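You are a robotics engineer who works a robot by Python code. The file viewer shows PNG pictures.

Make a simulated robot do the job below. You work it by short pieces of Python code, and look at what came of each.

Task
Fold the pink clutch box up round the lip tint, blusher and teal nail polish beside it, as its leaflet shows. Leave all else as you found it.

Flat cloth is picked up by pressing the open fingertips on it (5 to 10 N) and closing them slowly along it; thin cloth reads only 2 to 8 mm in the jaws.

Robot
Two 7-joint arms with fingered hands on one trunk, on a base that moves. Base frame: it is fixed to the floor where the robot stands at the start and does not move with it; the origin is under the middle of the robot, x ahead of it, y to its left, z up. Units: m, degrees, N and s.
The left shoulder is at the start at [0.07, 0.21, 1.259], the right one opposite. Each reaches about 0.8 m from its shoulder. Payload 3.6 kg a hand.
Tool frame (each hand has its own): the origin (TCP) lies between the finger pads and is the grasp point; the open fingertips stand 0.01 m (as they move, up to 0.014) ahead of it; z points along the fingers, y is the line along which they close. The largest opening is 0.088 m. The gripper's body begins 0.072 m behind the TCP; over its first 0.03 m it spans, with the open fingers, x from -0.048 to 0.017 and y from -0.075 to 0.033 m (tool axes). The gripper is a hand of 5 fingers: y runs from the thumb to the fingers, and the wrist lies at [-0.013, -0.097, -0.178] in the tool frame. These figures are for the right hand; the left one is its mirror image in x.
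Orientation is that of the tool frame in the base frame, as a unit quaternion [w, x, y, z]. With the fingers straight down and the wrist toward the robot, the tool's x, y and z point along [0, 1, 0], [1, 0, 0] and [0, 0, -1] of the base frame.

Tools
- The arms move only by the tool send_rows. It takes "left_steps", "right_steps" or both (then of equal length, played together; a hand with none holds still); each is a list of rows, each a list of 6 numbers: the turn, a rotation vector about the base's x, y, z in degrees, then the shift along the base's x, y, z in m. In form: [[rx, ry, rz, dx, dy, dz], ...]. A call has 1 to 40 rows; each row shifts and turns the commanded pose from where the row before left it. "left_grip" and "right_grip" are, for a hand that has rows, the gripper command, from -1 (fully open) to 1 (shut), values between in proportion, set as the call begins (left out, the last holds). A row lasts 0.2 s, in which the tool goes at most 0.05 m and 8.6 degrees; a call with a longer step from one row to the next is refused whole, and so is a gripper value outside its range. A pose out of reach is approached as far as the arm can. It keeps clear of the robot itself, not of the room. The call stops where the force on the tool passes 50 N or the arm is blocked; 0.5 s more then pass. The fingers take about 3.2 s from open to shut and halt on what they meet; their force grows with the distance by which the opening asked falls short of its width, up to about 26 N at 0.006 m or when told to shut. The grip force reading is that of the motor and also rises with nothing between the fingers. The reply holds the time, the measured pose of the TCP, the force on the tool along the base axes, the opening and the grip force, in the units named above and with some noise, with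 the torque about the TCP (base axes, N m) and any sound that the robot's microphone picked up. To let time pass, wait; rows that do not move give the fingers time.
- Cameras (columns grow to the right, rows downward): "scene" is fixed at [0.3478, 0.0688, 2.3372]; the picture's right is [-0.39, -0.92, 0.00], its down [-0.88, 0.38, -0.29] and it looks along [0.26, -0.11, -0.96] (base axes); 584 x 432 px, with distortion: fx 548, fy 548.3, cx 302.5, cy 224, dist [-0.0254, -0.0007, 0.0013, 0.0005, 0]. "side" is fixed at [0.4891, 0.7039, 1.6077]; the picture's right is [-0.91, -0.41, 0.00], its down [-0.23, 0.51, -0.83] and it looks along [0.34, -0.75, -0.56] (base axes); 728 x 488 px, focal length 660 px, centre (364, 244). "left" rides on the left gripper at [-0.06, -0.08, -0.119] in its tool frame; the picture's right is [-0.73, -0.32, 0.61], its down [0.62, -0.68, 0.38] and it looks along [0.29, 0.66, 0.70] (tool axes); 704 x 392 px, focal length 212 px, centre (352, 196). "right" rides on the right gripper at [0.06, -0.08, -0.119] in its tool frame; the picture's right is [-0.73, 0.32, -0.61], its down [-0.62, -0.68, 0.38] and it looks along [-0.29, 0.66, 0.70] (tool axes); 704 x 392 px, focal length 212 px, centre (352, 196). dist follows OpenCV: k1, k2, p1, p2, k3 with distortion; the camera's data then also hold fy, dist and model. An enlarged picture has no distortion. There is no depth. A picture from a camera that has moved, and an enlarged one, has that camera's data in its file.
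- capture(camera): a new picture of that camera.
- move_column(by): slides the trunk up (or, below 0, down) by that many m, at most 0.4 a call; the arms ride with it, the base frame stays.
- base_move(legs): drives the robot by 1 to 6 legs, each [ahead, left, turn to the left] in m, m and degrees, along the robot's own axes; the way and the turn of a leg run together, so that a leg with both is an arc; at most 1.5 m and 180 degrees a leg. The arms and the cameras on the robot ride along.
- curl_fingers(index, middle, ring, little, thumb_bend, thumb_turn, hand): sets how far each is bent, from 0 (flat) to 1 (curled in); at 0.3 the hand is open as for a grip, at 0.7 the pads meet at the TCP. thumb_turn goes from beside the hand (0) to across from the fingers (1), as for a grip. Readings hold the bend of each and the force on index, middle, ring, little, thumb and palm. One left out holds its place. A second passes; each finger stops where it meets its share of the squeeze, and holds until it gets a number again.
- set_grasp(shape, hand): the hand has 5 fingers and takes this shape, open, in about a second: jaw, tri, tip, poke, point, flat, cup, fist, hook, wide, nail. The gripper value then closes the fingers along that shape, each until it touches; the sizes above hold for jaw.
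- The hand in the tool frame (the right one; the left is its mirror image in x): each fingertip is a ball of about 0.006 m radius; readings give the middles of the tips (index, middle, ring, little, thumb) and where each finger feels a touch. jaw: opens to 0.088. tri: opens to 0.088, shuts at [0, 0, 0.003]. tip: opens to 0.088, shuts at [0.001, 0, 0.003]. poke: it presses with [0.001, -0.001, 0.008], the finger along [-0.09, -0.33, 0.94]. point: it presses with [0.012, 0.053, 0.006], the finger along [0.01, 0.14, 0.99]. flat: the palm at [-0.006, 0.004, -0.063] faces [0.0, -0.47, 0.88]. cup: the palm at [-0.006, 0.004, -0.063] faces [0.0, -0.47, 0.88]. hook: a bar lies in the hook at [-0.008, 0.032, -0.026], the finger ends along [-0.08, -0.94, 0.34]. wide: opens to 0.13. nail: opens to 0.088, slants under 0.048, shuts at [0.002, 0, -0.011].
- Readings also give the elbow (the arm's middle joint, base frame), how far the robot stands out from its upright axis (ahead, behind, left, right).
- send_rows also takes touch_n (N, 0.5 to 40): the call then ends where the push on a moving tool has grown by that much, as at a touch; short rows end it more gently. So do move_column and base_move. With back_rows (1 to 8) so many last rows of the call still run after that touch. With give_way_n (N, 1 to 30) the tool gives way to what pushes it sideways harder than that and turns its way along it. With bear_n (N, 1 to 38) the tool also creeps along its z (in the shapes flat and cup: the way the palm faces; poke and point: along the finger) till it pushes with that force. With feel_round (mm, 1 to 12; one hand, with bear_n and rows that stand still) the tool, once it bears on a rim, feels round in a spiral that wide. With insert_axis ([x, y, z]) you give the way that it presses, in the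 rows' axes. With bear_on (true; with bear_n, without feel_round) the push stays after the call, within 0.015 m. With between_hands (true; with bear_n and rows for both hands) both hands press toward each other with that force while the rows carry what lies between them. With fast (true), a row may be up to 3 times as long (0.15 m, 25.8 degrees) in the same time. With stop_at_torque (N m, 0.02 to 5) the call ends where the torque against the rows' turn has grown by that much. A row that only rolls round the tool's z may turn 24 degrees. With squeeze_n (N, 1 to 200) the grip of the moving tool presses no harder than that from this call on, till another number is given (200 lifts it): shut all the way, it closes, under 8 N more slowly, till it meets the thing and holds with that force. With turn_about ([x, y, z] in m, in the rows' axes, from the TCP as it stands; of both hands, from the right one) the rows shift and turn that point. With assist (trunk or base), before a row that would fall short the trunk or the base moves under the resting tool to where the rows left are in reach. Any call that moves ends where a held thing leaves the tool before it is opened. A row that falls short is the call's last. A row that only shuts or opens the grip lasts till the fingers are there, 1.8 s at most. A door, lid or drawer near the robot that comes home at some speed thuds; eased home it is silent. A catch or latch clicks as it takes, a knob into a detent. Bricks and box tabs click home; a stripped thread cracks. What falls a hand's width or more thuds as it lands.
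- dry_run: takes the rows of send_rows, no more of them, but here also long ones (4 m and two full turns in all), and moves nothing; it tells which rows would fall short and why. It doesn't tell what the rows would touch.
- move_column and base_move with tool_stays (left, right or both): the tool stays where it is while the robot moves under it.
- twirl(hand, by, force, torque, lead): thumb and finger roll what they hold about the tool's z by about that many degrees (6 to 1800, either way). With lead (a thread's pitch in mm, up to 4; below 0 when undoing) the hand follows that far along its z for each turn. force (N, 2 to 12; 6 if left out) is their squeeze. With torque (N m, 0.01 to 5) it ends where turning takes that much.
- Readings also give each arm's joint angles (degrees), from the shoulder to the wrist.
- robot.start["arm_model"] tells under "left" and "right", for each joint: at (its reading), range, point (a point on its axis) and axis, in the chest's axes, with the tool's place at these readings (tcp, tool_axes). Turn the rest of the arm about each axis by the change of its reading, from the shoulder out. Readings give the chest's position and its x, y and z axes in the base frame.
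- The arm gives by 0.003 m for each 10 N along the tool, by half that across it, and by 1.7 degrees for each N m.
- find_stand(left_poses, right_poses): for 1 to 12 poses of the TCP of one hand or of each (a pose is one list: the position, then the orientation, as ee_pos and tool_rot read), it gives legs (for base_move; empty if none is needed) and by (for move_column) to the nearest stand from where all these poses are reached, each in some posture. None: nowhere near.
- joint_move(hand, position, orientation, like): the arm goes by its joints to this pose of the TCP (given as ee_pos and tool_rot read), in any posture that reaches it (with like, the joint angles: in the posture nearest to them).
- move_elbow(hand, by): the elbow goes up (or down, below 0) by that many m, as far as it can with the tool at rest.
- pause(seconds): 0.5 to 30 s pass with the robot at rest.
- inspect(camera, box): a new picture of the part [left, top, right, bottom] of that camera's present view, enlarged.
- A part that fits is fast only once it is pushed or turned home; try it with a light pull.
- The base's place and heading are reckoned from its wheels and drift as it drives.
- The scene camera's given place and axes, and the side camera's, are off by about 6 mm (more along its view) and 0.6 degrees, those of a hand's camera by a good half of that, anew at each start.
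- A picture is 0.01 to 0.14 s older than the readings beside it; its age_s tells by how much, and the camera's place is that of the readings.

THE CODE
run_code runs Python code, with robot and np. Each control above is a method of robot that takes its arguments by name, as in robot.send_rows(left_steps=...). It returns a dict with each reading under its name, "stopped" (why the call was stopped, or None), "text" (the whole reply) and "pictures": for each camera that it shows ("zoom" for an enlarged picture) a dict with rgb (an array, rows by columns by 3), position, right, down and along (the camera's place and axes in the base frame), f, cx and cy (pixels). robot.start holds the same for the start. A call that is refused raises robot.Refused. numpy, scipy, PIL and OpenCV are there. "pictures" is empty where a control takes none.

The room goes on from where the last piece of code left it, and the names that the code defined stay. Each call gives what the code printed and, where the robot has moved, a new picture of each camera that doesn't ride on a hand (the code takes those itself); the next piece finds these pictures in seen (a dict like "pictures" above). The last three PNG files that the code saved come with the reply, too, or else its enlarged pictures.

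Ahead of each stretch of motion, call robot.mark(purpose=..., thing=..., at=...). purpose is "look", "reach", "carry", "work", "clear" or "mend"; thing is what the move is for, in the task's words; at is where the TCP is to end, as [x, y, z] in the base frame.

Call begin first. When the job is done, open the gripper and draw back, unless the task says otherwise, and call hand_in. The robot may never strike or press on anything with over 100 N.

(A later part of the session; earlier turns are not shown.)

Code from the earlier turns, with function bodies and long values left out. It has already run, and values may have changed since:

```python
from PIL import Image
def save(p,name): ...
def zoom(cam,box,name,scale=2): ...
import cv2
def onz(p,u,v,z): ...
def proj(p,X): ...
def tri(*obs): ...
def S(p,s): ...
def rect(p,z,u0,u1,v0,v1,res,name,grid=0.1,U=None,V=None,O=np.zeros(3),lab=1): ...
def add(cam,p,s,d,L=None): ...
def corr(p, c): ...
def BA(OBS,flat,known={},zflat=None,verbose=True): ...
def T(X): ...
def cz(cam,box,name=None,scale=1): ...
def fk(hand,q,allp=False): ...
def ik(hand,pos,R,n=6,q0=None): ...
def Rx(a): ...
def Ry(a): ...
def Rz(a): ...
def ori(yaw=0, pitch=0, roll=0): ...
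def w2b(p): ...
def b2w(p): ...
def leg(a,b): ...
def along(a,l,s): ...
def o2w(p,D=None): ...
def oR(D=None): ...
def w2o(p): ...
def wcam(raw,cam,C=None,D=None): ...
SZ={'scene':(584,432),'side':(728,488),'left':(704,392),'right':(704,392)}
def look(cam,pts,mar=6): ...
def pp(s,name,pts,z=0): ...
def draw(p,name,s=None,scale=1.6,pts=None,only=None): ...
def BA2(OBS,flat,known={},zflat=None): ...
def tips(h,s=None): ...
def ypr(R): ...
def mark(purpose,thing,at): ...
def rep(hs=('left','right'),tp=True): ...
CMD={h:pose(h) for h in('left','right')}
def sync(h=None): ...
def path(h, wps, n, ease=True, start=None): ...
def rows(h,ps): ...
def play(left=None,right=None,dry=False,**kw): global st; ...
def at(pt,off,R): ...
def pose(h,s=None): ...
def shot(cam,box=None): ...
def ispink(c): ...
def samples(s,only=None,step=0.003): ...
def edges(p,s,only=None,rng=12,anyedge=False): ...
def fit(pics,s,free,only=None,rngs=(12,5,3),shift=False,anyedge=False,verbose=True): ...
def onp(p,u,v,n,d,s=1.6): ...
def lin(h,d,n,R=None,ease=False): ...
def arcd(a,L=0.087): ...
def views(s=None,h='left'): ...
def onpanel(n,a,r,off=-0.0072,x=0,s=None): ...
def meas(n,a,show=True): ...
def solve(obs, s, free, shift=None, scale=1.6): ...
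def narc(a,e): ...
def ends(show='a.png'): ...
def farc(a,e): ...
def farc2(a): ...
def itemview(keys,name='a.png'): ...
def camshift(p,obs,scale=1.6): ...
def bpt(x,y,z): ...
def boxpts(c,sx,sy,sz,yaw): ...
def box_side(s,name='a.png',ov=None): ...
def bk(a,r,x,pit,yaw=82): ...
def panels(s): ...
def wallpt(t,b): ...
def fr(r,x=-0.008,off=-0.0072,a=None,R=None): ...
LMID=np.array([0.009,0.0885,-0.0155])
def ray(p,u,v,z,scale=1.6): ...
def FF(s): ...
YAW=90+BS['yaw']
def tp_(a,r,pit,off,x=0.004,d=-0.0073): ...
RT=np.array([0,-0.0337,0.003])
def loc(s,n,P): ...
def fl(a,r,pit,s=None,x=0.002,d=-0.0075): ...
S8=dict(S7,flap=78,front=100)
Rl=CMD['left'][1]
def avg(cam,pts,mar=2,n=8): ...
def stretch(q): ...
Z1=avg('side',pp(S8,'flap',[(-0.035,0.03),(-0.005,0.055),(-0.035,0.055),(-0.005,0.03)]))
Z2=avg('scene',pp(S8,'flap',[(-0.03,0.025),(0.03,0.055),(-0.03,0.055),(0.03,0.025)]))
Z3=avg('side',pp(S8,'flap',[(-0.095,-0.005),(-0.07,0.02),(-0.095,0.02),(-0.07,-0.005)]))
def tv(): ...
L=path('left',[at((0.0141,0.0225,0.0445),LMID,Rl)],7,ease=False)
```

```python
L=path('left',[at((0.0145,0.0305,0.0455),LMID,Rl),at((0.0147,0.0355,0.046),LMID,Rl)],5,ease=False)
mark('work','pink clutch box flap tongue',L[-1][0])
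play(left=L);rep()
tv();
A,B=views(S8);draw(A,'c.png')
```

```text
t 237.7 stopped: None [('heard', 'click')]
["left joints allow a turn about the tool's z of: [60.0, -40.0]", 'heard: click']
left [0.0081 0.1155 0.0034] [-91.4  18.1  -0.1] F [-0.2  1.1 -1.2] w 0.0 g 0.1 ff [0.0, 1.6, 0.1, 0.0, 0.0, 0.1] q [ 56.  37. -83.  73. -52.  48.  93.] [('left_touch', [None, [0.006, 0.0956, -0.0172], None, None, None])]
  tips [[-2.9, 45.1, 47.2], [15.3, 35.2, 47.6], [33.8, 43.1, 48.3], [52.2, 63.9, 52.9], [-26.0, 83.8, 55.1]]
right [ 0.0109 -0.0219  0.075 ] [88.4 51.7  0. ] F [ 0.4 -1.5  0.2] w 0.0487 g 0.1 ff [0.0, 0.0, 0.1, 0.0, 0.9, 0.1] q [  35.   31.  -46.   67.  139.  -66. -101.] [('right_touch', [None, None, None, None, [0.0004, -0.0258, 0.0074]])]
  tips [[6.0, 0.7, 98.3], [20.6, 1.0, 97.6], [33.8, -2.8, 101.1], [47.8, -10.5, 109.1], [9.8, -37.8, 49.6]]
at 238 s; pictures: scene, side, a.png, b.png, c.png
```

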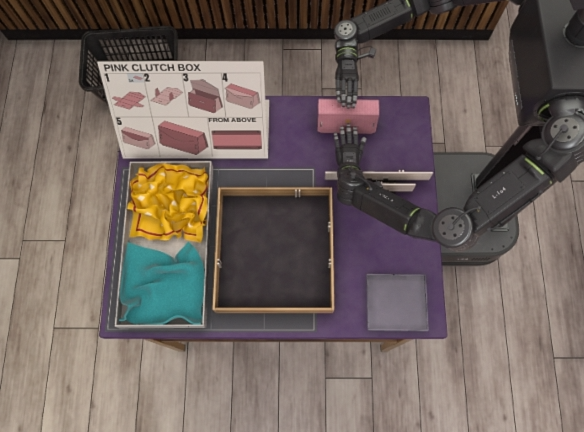

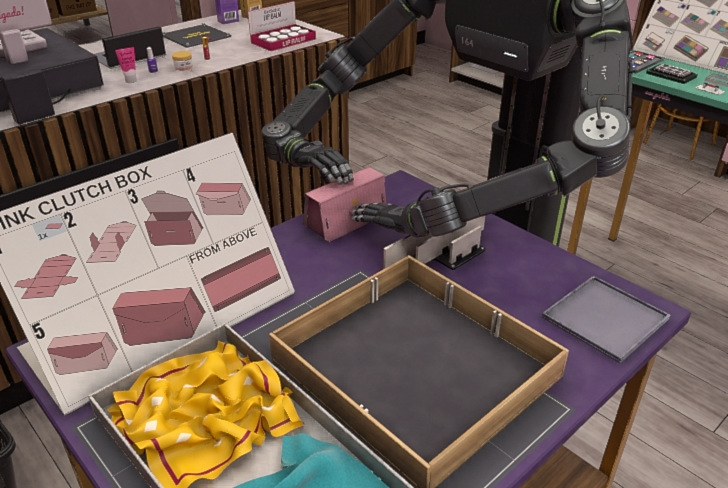

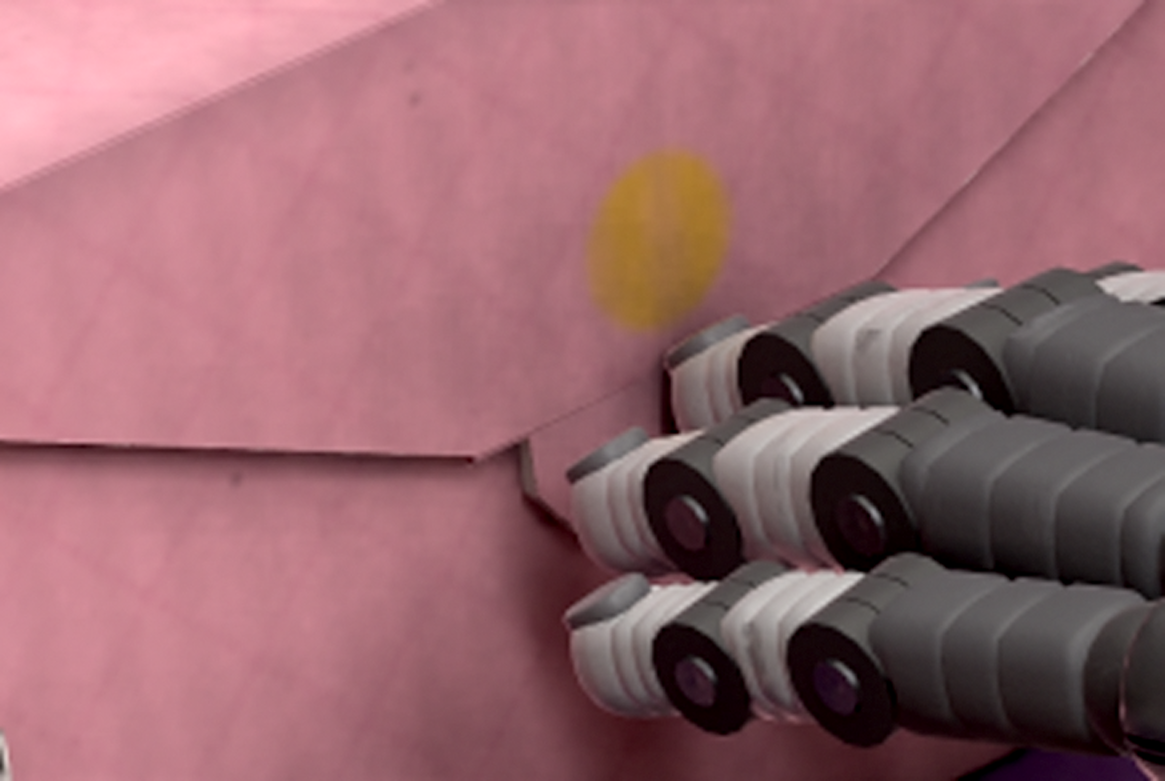

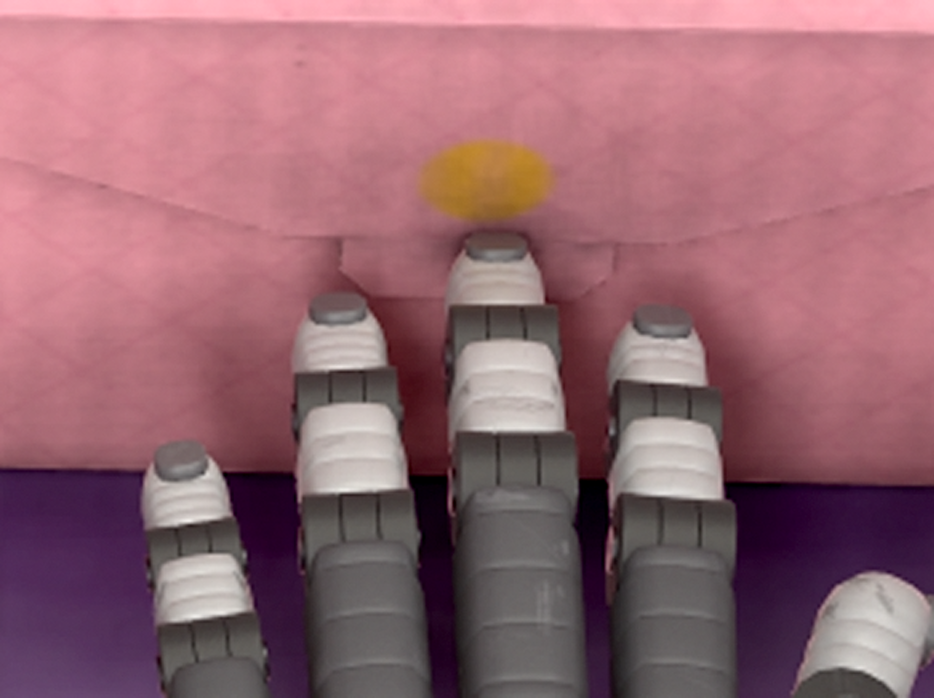

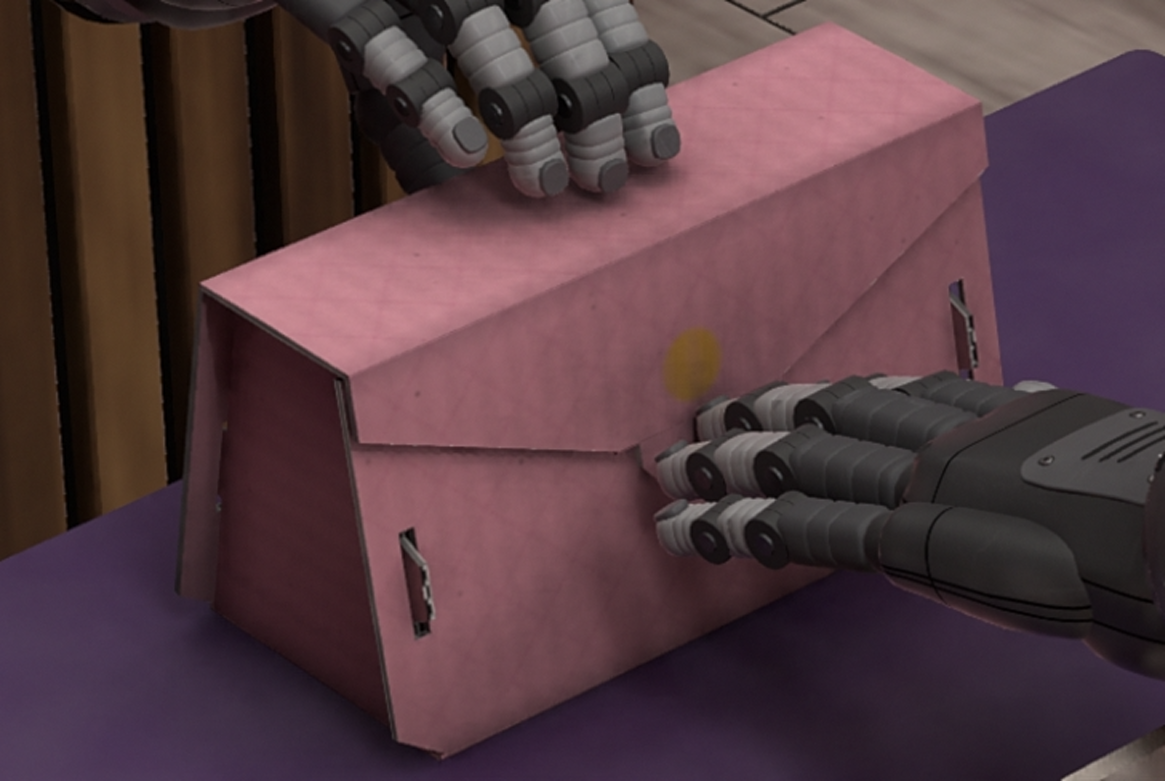

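```python
L=path('left',[at((0.015,0.0425,0.0465),LMID,Rl)],4,ease=False)
mark('clear','pink clutch box flap tongue',L[-1][0])
play(left=L);rep()
tv();
A,B=views(S8);draw(A,'c.png')
```

```text
t 239.0 stopped: None []
["left joints allow a turn about the tool's z of: [60.0, -40.0]"]
left [0.0078 0.1234 0.0036] [-91.5  18.1  -0.2] F [ 0.9 -0.2  0.1] w 0.0 g 0.1 ff [0.0, 0.1, 0.0, 0.1, 0.0, 0.0] q [ 56.  38. -82.  73. -51.  49.  92.] []
  tips [[-3.3, 52.9, 47.4], [15.1, 43.1, 45.8], [33.4, 50.9, 48.4], [51.9, 71.6, 53.0], [-26.3, 91.6, 55.3]]
right [ 0.0107 -0.0215  0.0749] [88.4 51.7  0. ] F [-0.4  0.4  0.6] w 0.0509 g 0.1 ff [0.1, 0.0, 0.1, 0.0, 0.0, 0.1] q [  35.   30.  -46.   67.  139.  -66. -101.] []
  tips [[5.9, 1.1, 98.2], [20.5, 1.4, 97.5], [33.7, -2.5, 101.0], [47.7, -10.2, 109.0], [10.9, -39.9, 48.4]]
at 239 s; pictures: scene, side, a.png, b.png, c.png
```

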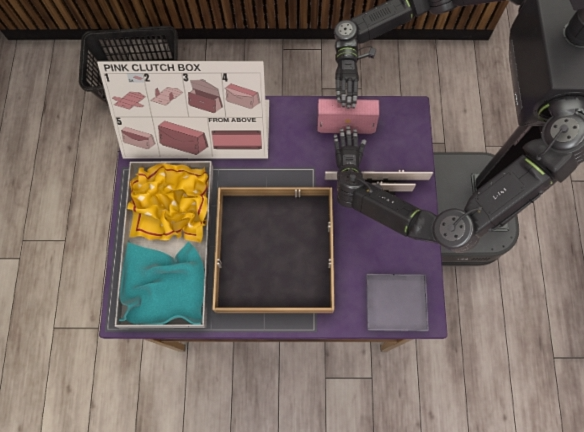

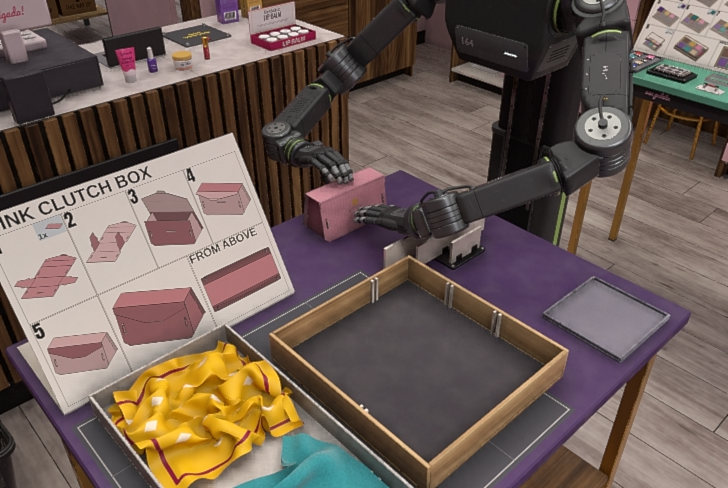

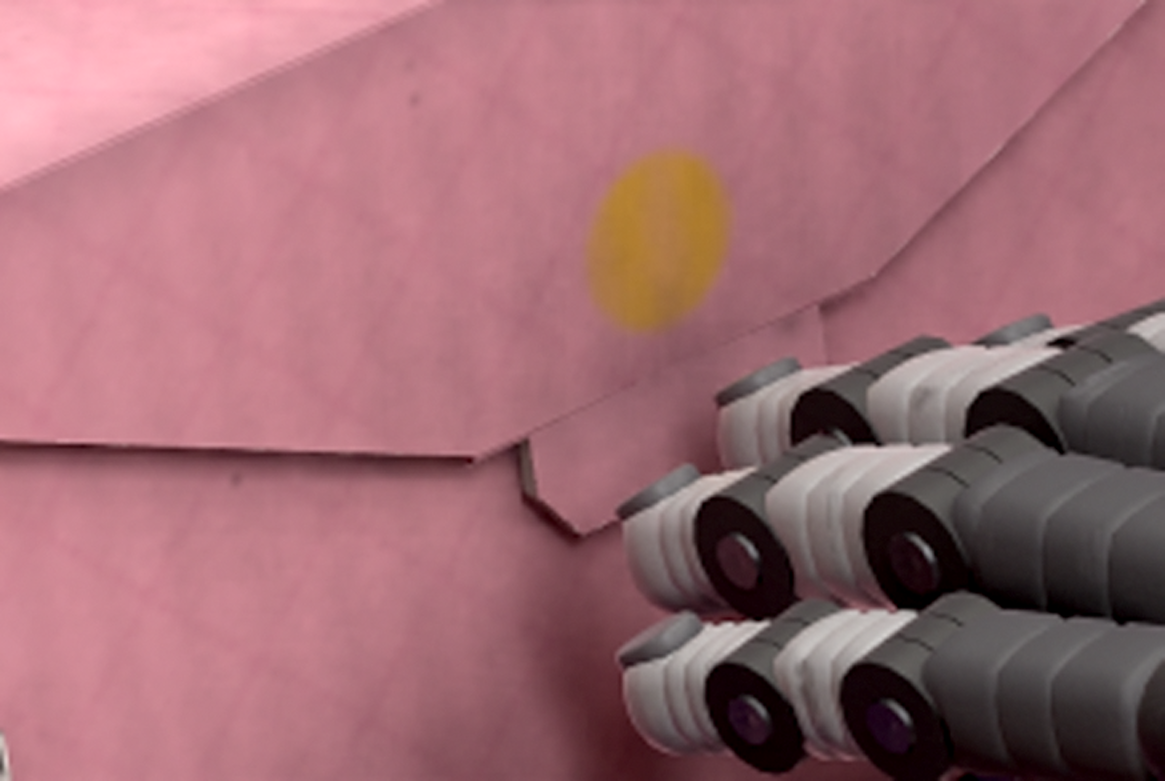

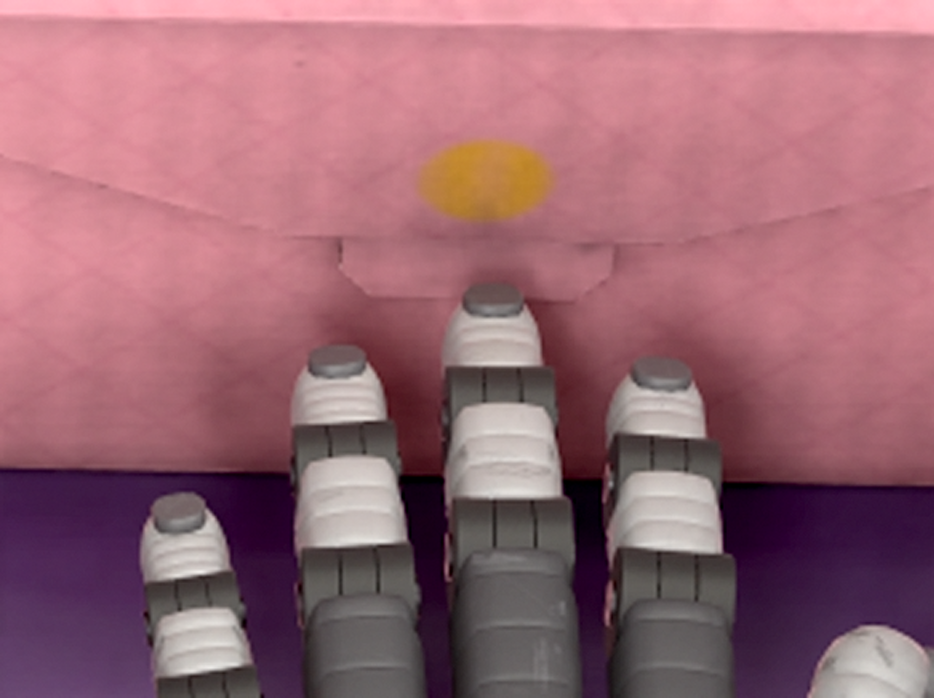

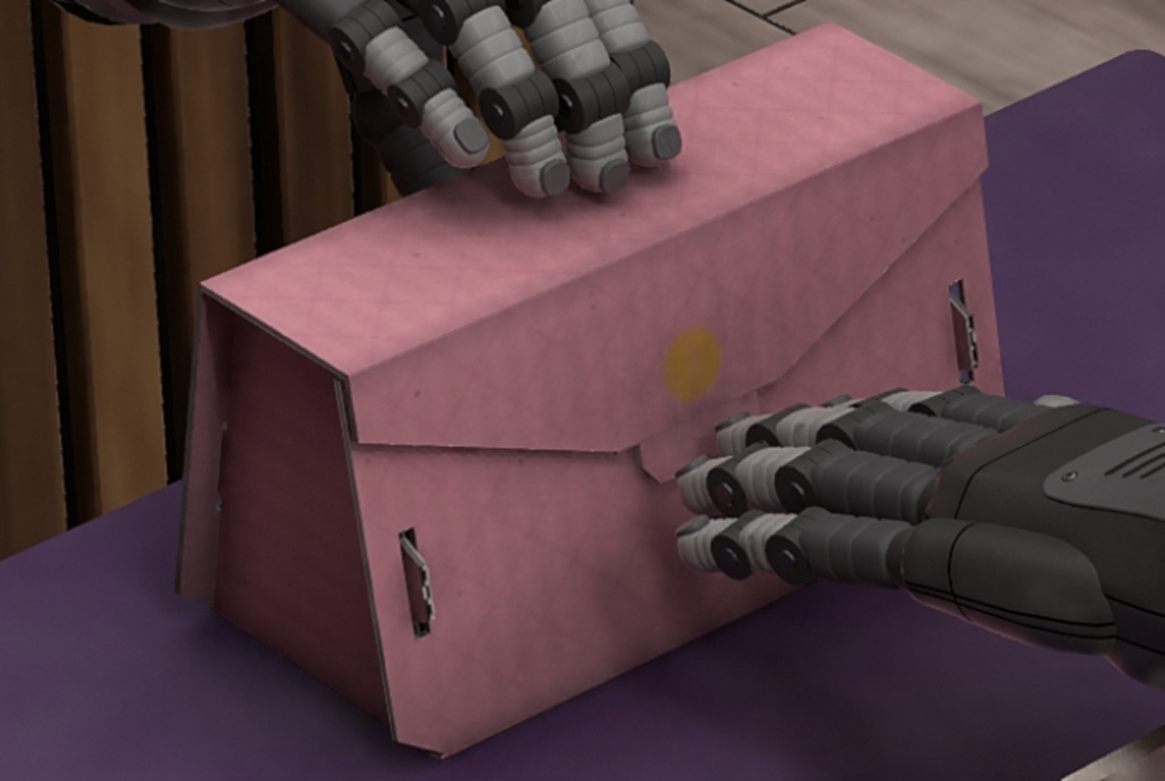

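```python
L=path('left',[at((0.015,0.0415,0.0385),LMID,Rl),at((0.0148,0.036,0.038),LMID,Rl),at((0.0146,0.0295,0.0375),LMID,Rl)],7,ease=False)
mark('work','pink clutch box flap tongue',L[-1][0])
play(left=L,touch_n=5);rep()
tv();
A,B=views(S8);draw(A,'c.png')
```

```text
t 241.0 stopped: None [('heard', 'click')]
["left joints allow a turn about the tool's z of: [50.0, -40.0]", 'heard: click']
left [ 0.0086  0.1116 -0.0042] [-91.3  18.4  -0.2] F [0.1 4.8 1.3] w 0.0 g 0.0 ff [0.0, 4.7, 0.0, 0.0, 0.0, 0.0] q [ 55.  36. -82.  71. -51.  48.  92.] [('left_touch', [None, [0.0056, 0.0949, -0.0148], None, None, None])]
  tips [[-2.3, 41.4, 40.0], [16.0, 32.3, 37.6], [34.4, 39.4, 41.0], [52.8, 60.2, 45.5], [-25.5, 80.1, 47.7]]
right [ 0.0107 -0.0224  0.0754] [88.3 51.4 -0.1] F [ 0.6 -2.1  0.7] w 0.0518 g 0.0 ff [0.0, 0.1, 0.0, 0.0, 3.3, 0.0] q [  35.   31.  -46.   68.  139.  -66. -101.] [('right_touch', [None, None, None, None, [0.0, -0.032, 0.0066]])]
  tips [[5.8, 0.3, 98.6], [20.4, 0.6, 97.9], [33.6, -3.3, 101.4], [47.6, -11.0, 109.5], [10.6, -41.4, 48.2]]
at 241 s; pictures: scene, side, a.png, b.png, c.png
```

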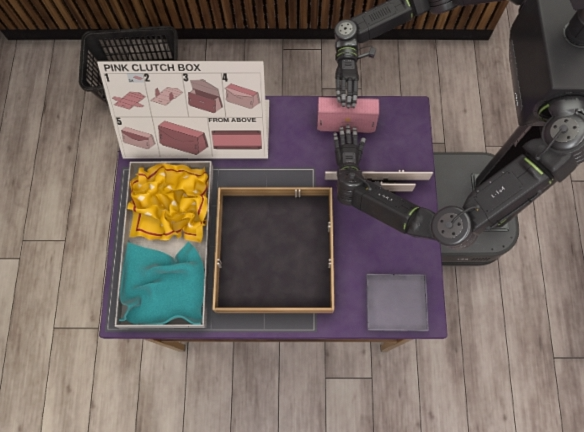

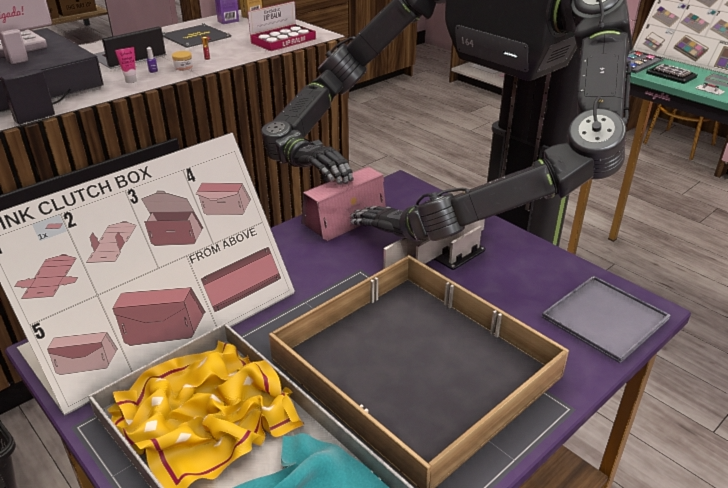

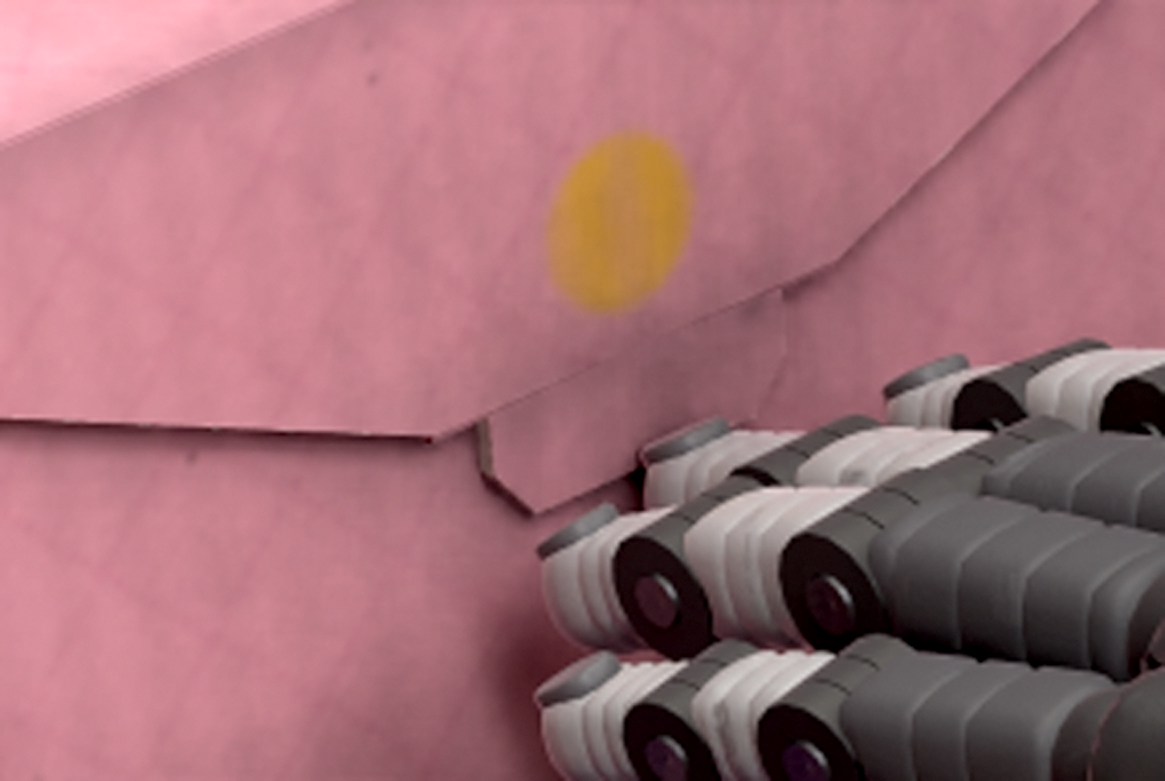

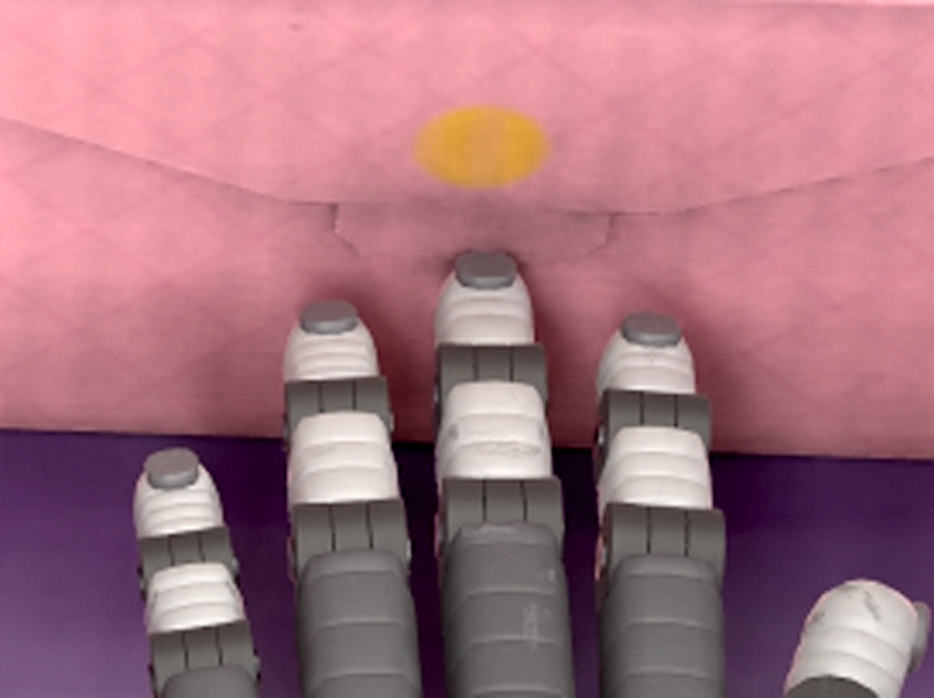

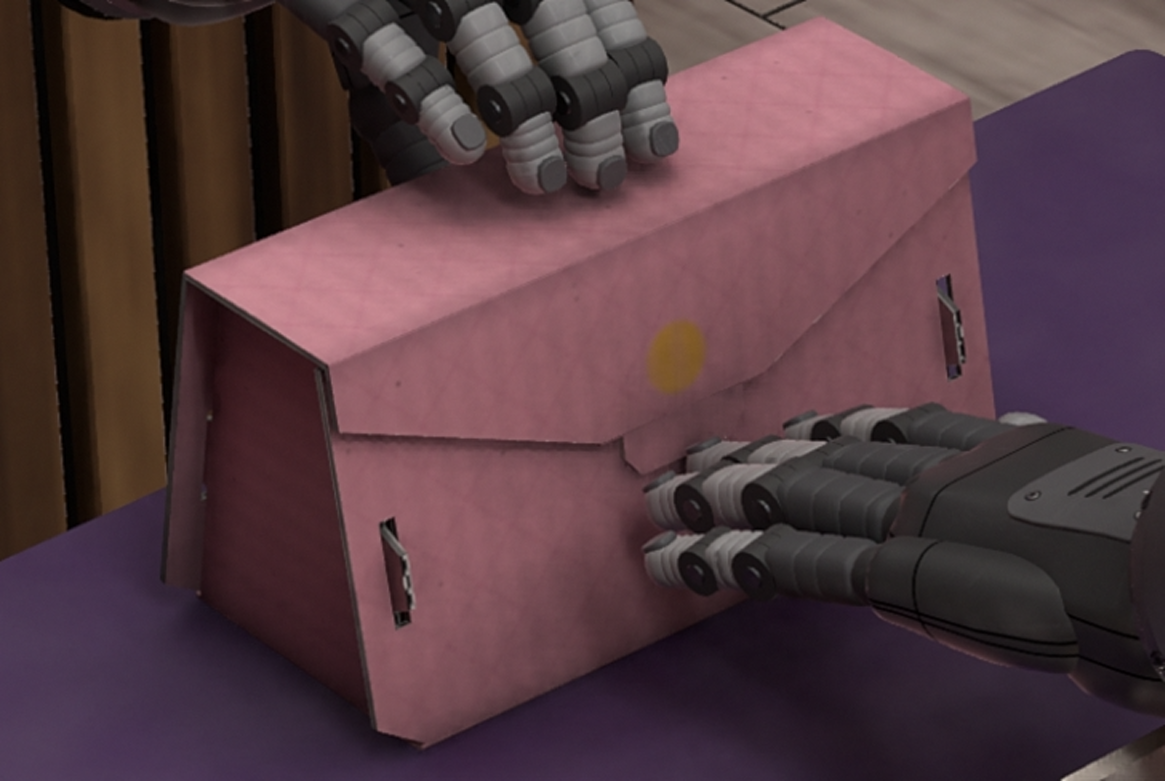

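```python
Zs0,Zc0=Z1,Z2
PS=pp(S8,'flap',[(-0.035,0.02),(0.02,0.06),(-0.035,0.06),(0.02,0.02)]);PC=pp(S8,'flap',[(-0.03,0.025),(0.03,0.055),(-0.03,0.055),(0.03,0.025)])
Zs1=avg('side',PS,n=16);Zc1=avg('scene',PC,n=16)
def crop(q,b,sc=5):
    im=np.asarray(q['rgb'],np.float32)[int(b[1]/1.6):int(b[3]/1.6),int(b[0]/1.6):int(b[2]/1.6)]
    lo,hi=np.percentile(im,[1,99.5]);im=np.clip((im-lo)/(hi-lo),0,1)*255
    return cv2.resize(im,None,fx=sc,fy=sc,interpolation=cv2.INTER_CUBIC).clip(0,255).astype(np.uint8)
Image.fromarray(crop(Zs1,(400,240,880,560),4)).save('a.png')
Image.fromarray(np.vstack([crop(Zc0,(272,80,704,304),4),crop(Zc1,(272,88,704,312),4)])).save('b.png')
Z3=avg('left',pp(S8,'flap',[(0.05,0.01),(-0.04,0.075),(0.05,0.075),(-0.04,0.01)]),n=4);draw(stretch(Z3),'c.png')
print(panels(S8)['tongue'][2])
```

```text
[(0.016, 0), (0.016, 0.0057), (0.012, 0.0107), (-0.012, 0.0107), (-0.016, 0.0057), (-0.016, 0)]
at 241 s; pictures: a.png, b.png, c.png
```

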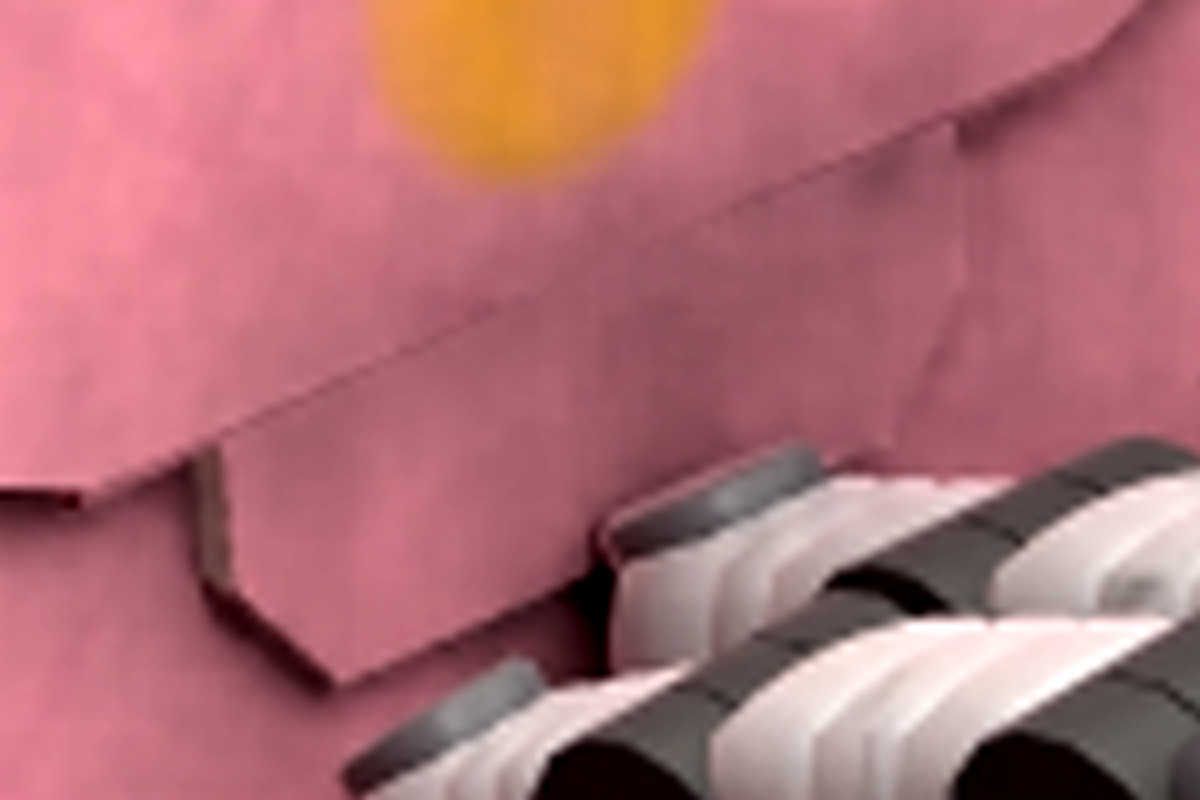

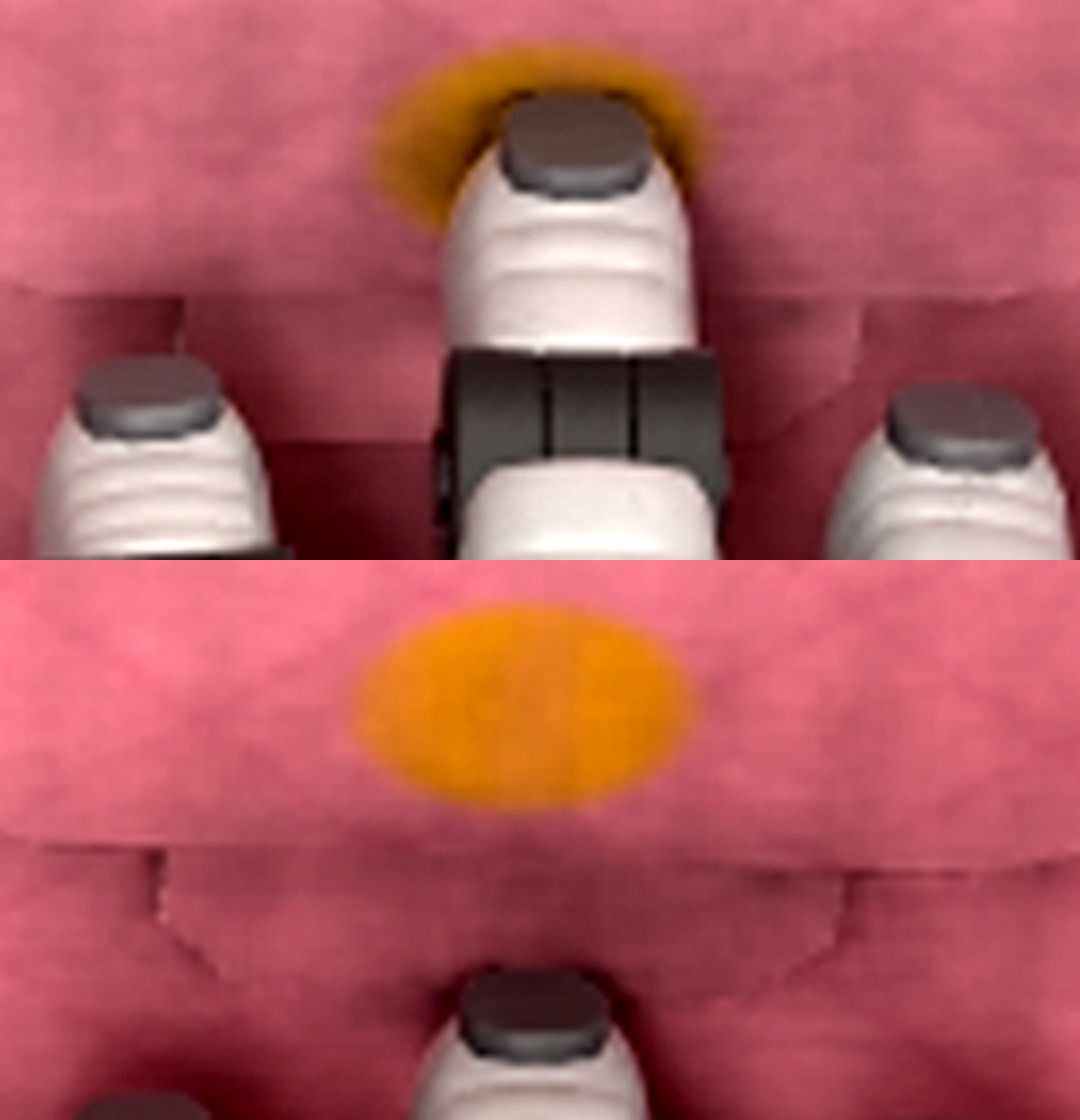

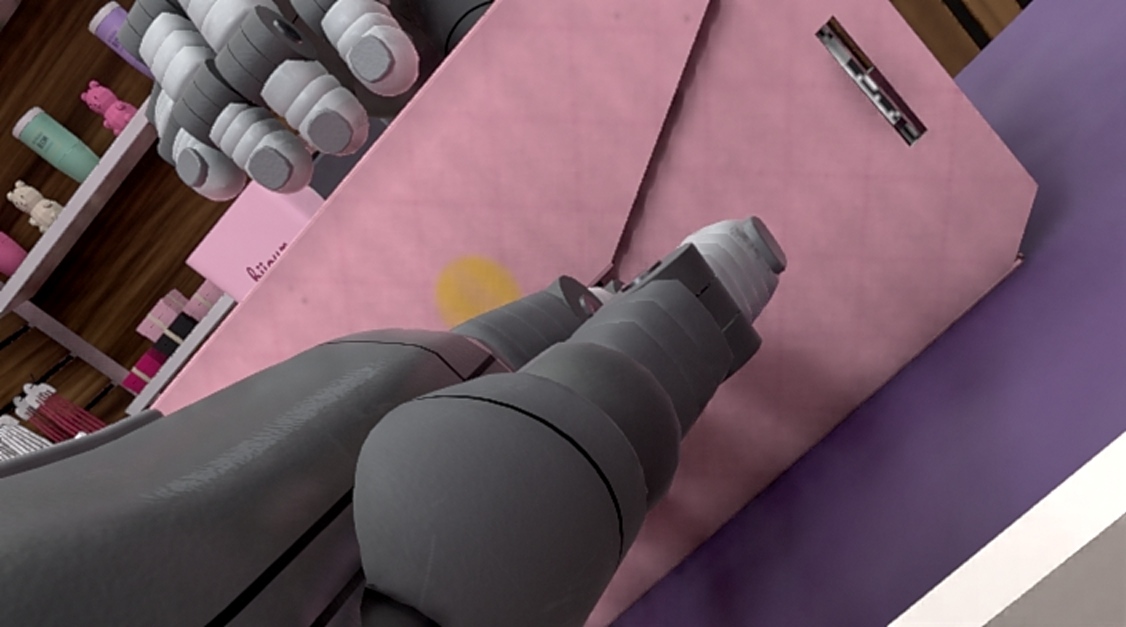

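```python
th=CMD['right'][0]+CMD['right'][1]@RT;print(th)
Rr=path('right',[at(th,RT,ori(YAW,61,0))],4)
L=path('left',[at((0.0147,0.0332,0.0365),LMID,Rl),at((0.0147,0.0338,0.0335),LMID,Rl)],4,ease=False)
play(left=L,right=Rr,dry=True)
mark('work','pink clutch box flap',L[-1][0])
play(left=L,right=Rr);rep()
Zs2,Zc2=tv()
```

```text
[ 0.0115 -0.0404  0.0465]
every row is in reach
left fingertips at the last pose, as now bent (base frame): [[0.949, -0.346, 0.896], [0.964, -0.332, 0.894], [0.964, -0.312, 0.896], [0.952, -0.286, 0.9], [0.904, -0.353, 0.904]]
right fingertips at the last pose, as now bent (base frame): [[1.0, -0.359, 0.963], [1.005, -0.346, 0.963], [1.013, -0.335, 0.966], [1.027, -0.326, 0.972], [1.033, -0.368, 0.906]]
t 242.5 stopped: None []
["left joints allow a turn about the tool's z of: [50.0, -40.0]", "right joints allow a turn about the tool's z of: [120.0, -10.0]"]
left [ 0.0089  0.1144 -0.0085] [-91.5  18.4  -0.1] F [0.2 2.8 1.4] w 0.0 g 0.0 ff [0.0, 2.4, 0.1, 0.0, 0.0, 0.0] q [ 55.  36. -82.  70. -51.  49.  91.] [('left_touch', [None, [0.0061, 0.0973, -0.018], None, None, None])]
  tips [[-2.2, 44.2, 35.6], [16.0, 33.9, 38.2], [34.4, 42.2, 36.8], [52.9, 62.9, 41.3], [-25.3, 83.0, 43.4]]
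right [ 0.0116 -0.0265  0.078 ] [88.2 60.7 -0.4] F [-0.7 -2.1 -0.4] w 0.051 g 0.0 ff [0.1, 0.0, 0.1, 0.1, 2.8, 0.0] q [  33.   27.  -42.   60.  144.  -74. -108.] [('right_touch', [None, None, None, None, [-0.0018, -0.0345, 0.0084]])]
  tips [[6.5, -7.7, 104.5], [21.2, -7.4, 104.0], [34.3, -11.8, 107.0], [48.2, -20.7, 113.8], [11.0, -40.9, 48.8]]
at 242 s; pictures: scene, side, a.png, b.png
```

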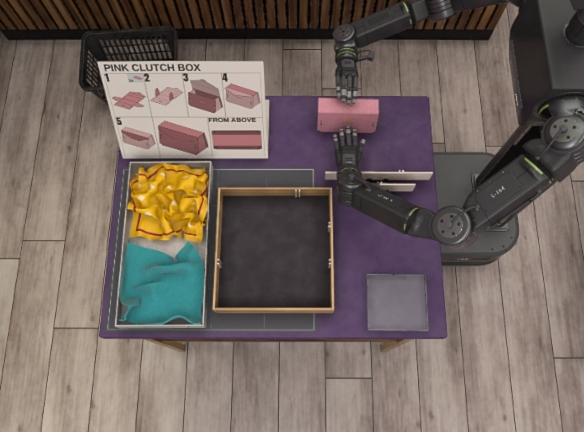

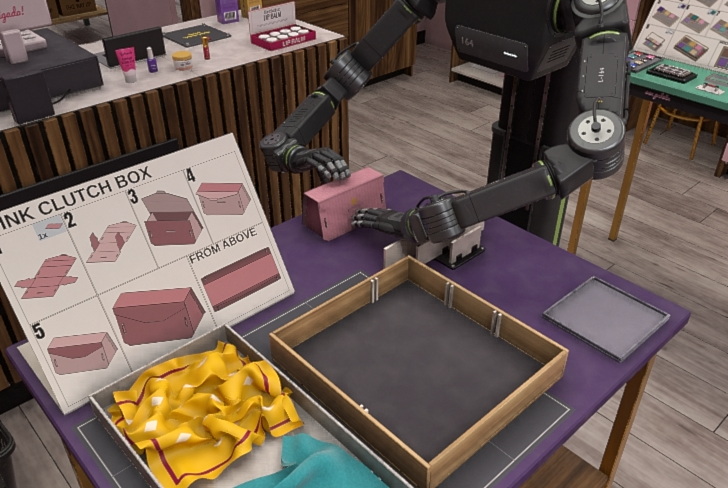

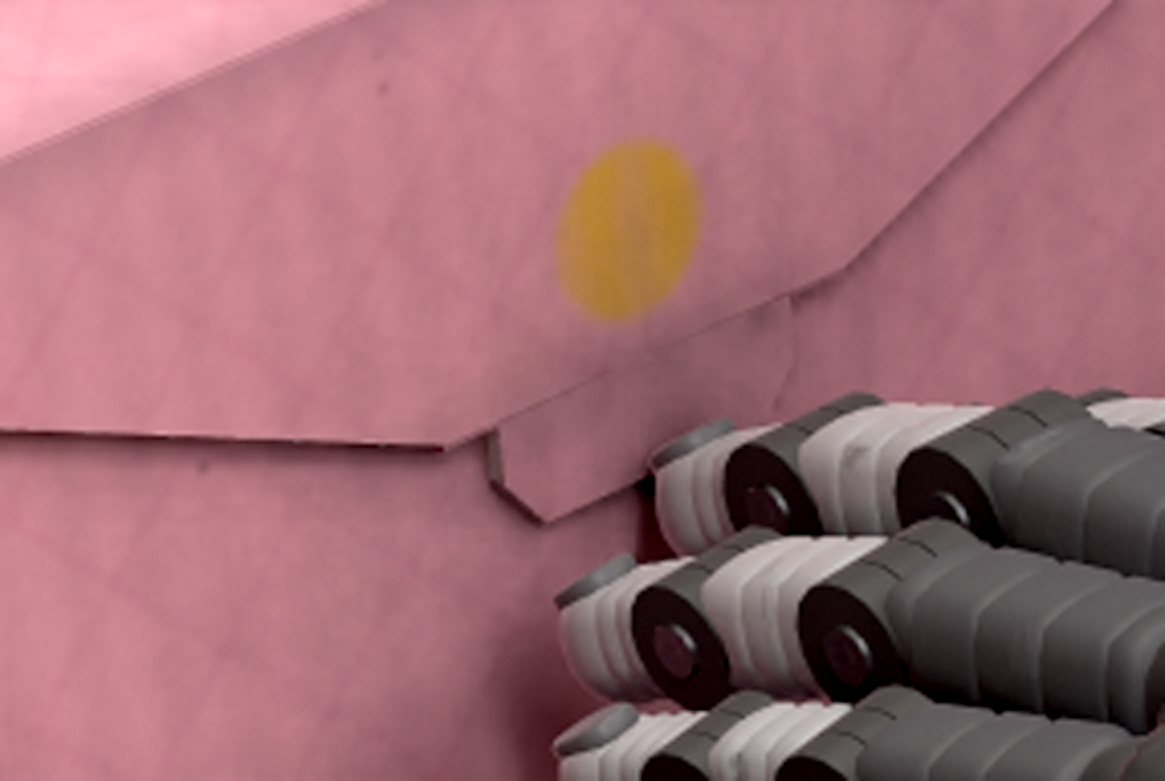

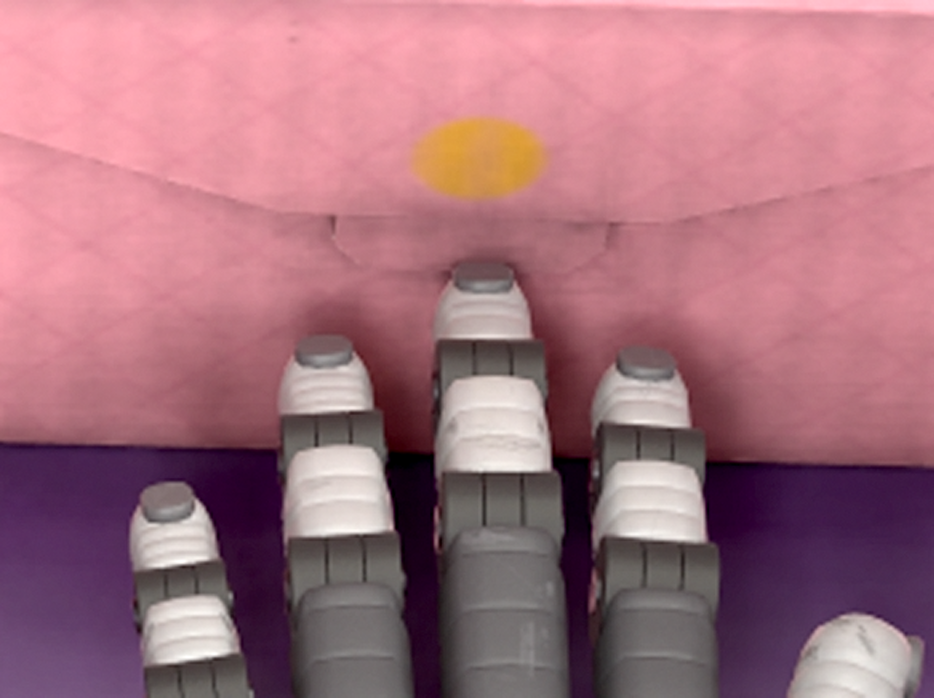

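```python
L=path('left',[at((0.0147,0.0375,0.0335),LMID,Rl),at((0.0147,0.0342,0.0335),LMID,Rl)],4,ease=False)
mark('work','pink clutch box flap',L[-1][0])
play(left=L);rep()
Zs3,Zc3=tv()
Image.fromarray(np.vstack([crop(Zs2,(400,320,880,560),4),crop(Zs3,(400,320,880,560),4)])).save('c.png')
```

```text
t 244.6 stopped: None []
["left joints allow a turn about the tool's z of: [50.0, -40.0]"]
left [ 0.0069  0.1138 -0.0089] [-91.5  18.   -0. ] F [-0.   0.6  0.8] w 0.0 g 0.0 ff [0.0, 1.1, 0.1, 0.1, 0.1, 0.1] q [ 55.  36. -82.  71. -51.  48.  91.] [('left_touch', [None, [0.0063, 0.0956, -0.015], None, None, None])]
  tips [[-4.3, 43.3, 34.8], [14.4, 34.0, 33.2], [32.3, 41.3, 36.0], [50.8, 62.0, 40.6], [-27.4, 82.1, 42.7]]
right [ 0.0103 -0.0261  0.0761] [88.2 60.6 -0.3] F [-0.  -1.1  0. ] w 0.051 g 0.1 ff [0.0, 0.1, 0.0, 0.0, 0.7, 0.1] q [  33.   27.  -42.   60.  144.  -74. -108.] [('right_touch', [None, None, None, None, [-0.0002, -0.0314, 0.0084]])]
  tips [[5.2, -7.4, 102.6], [19.9, -7.0, 102.1], [33.0, -11.4, 105.1], [46.9, -20.3, 111.9], [9.6, -40.6, 47.0]]
at 245 s; pictures: scene, side, a.png, b.png, c.png
```

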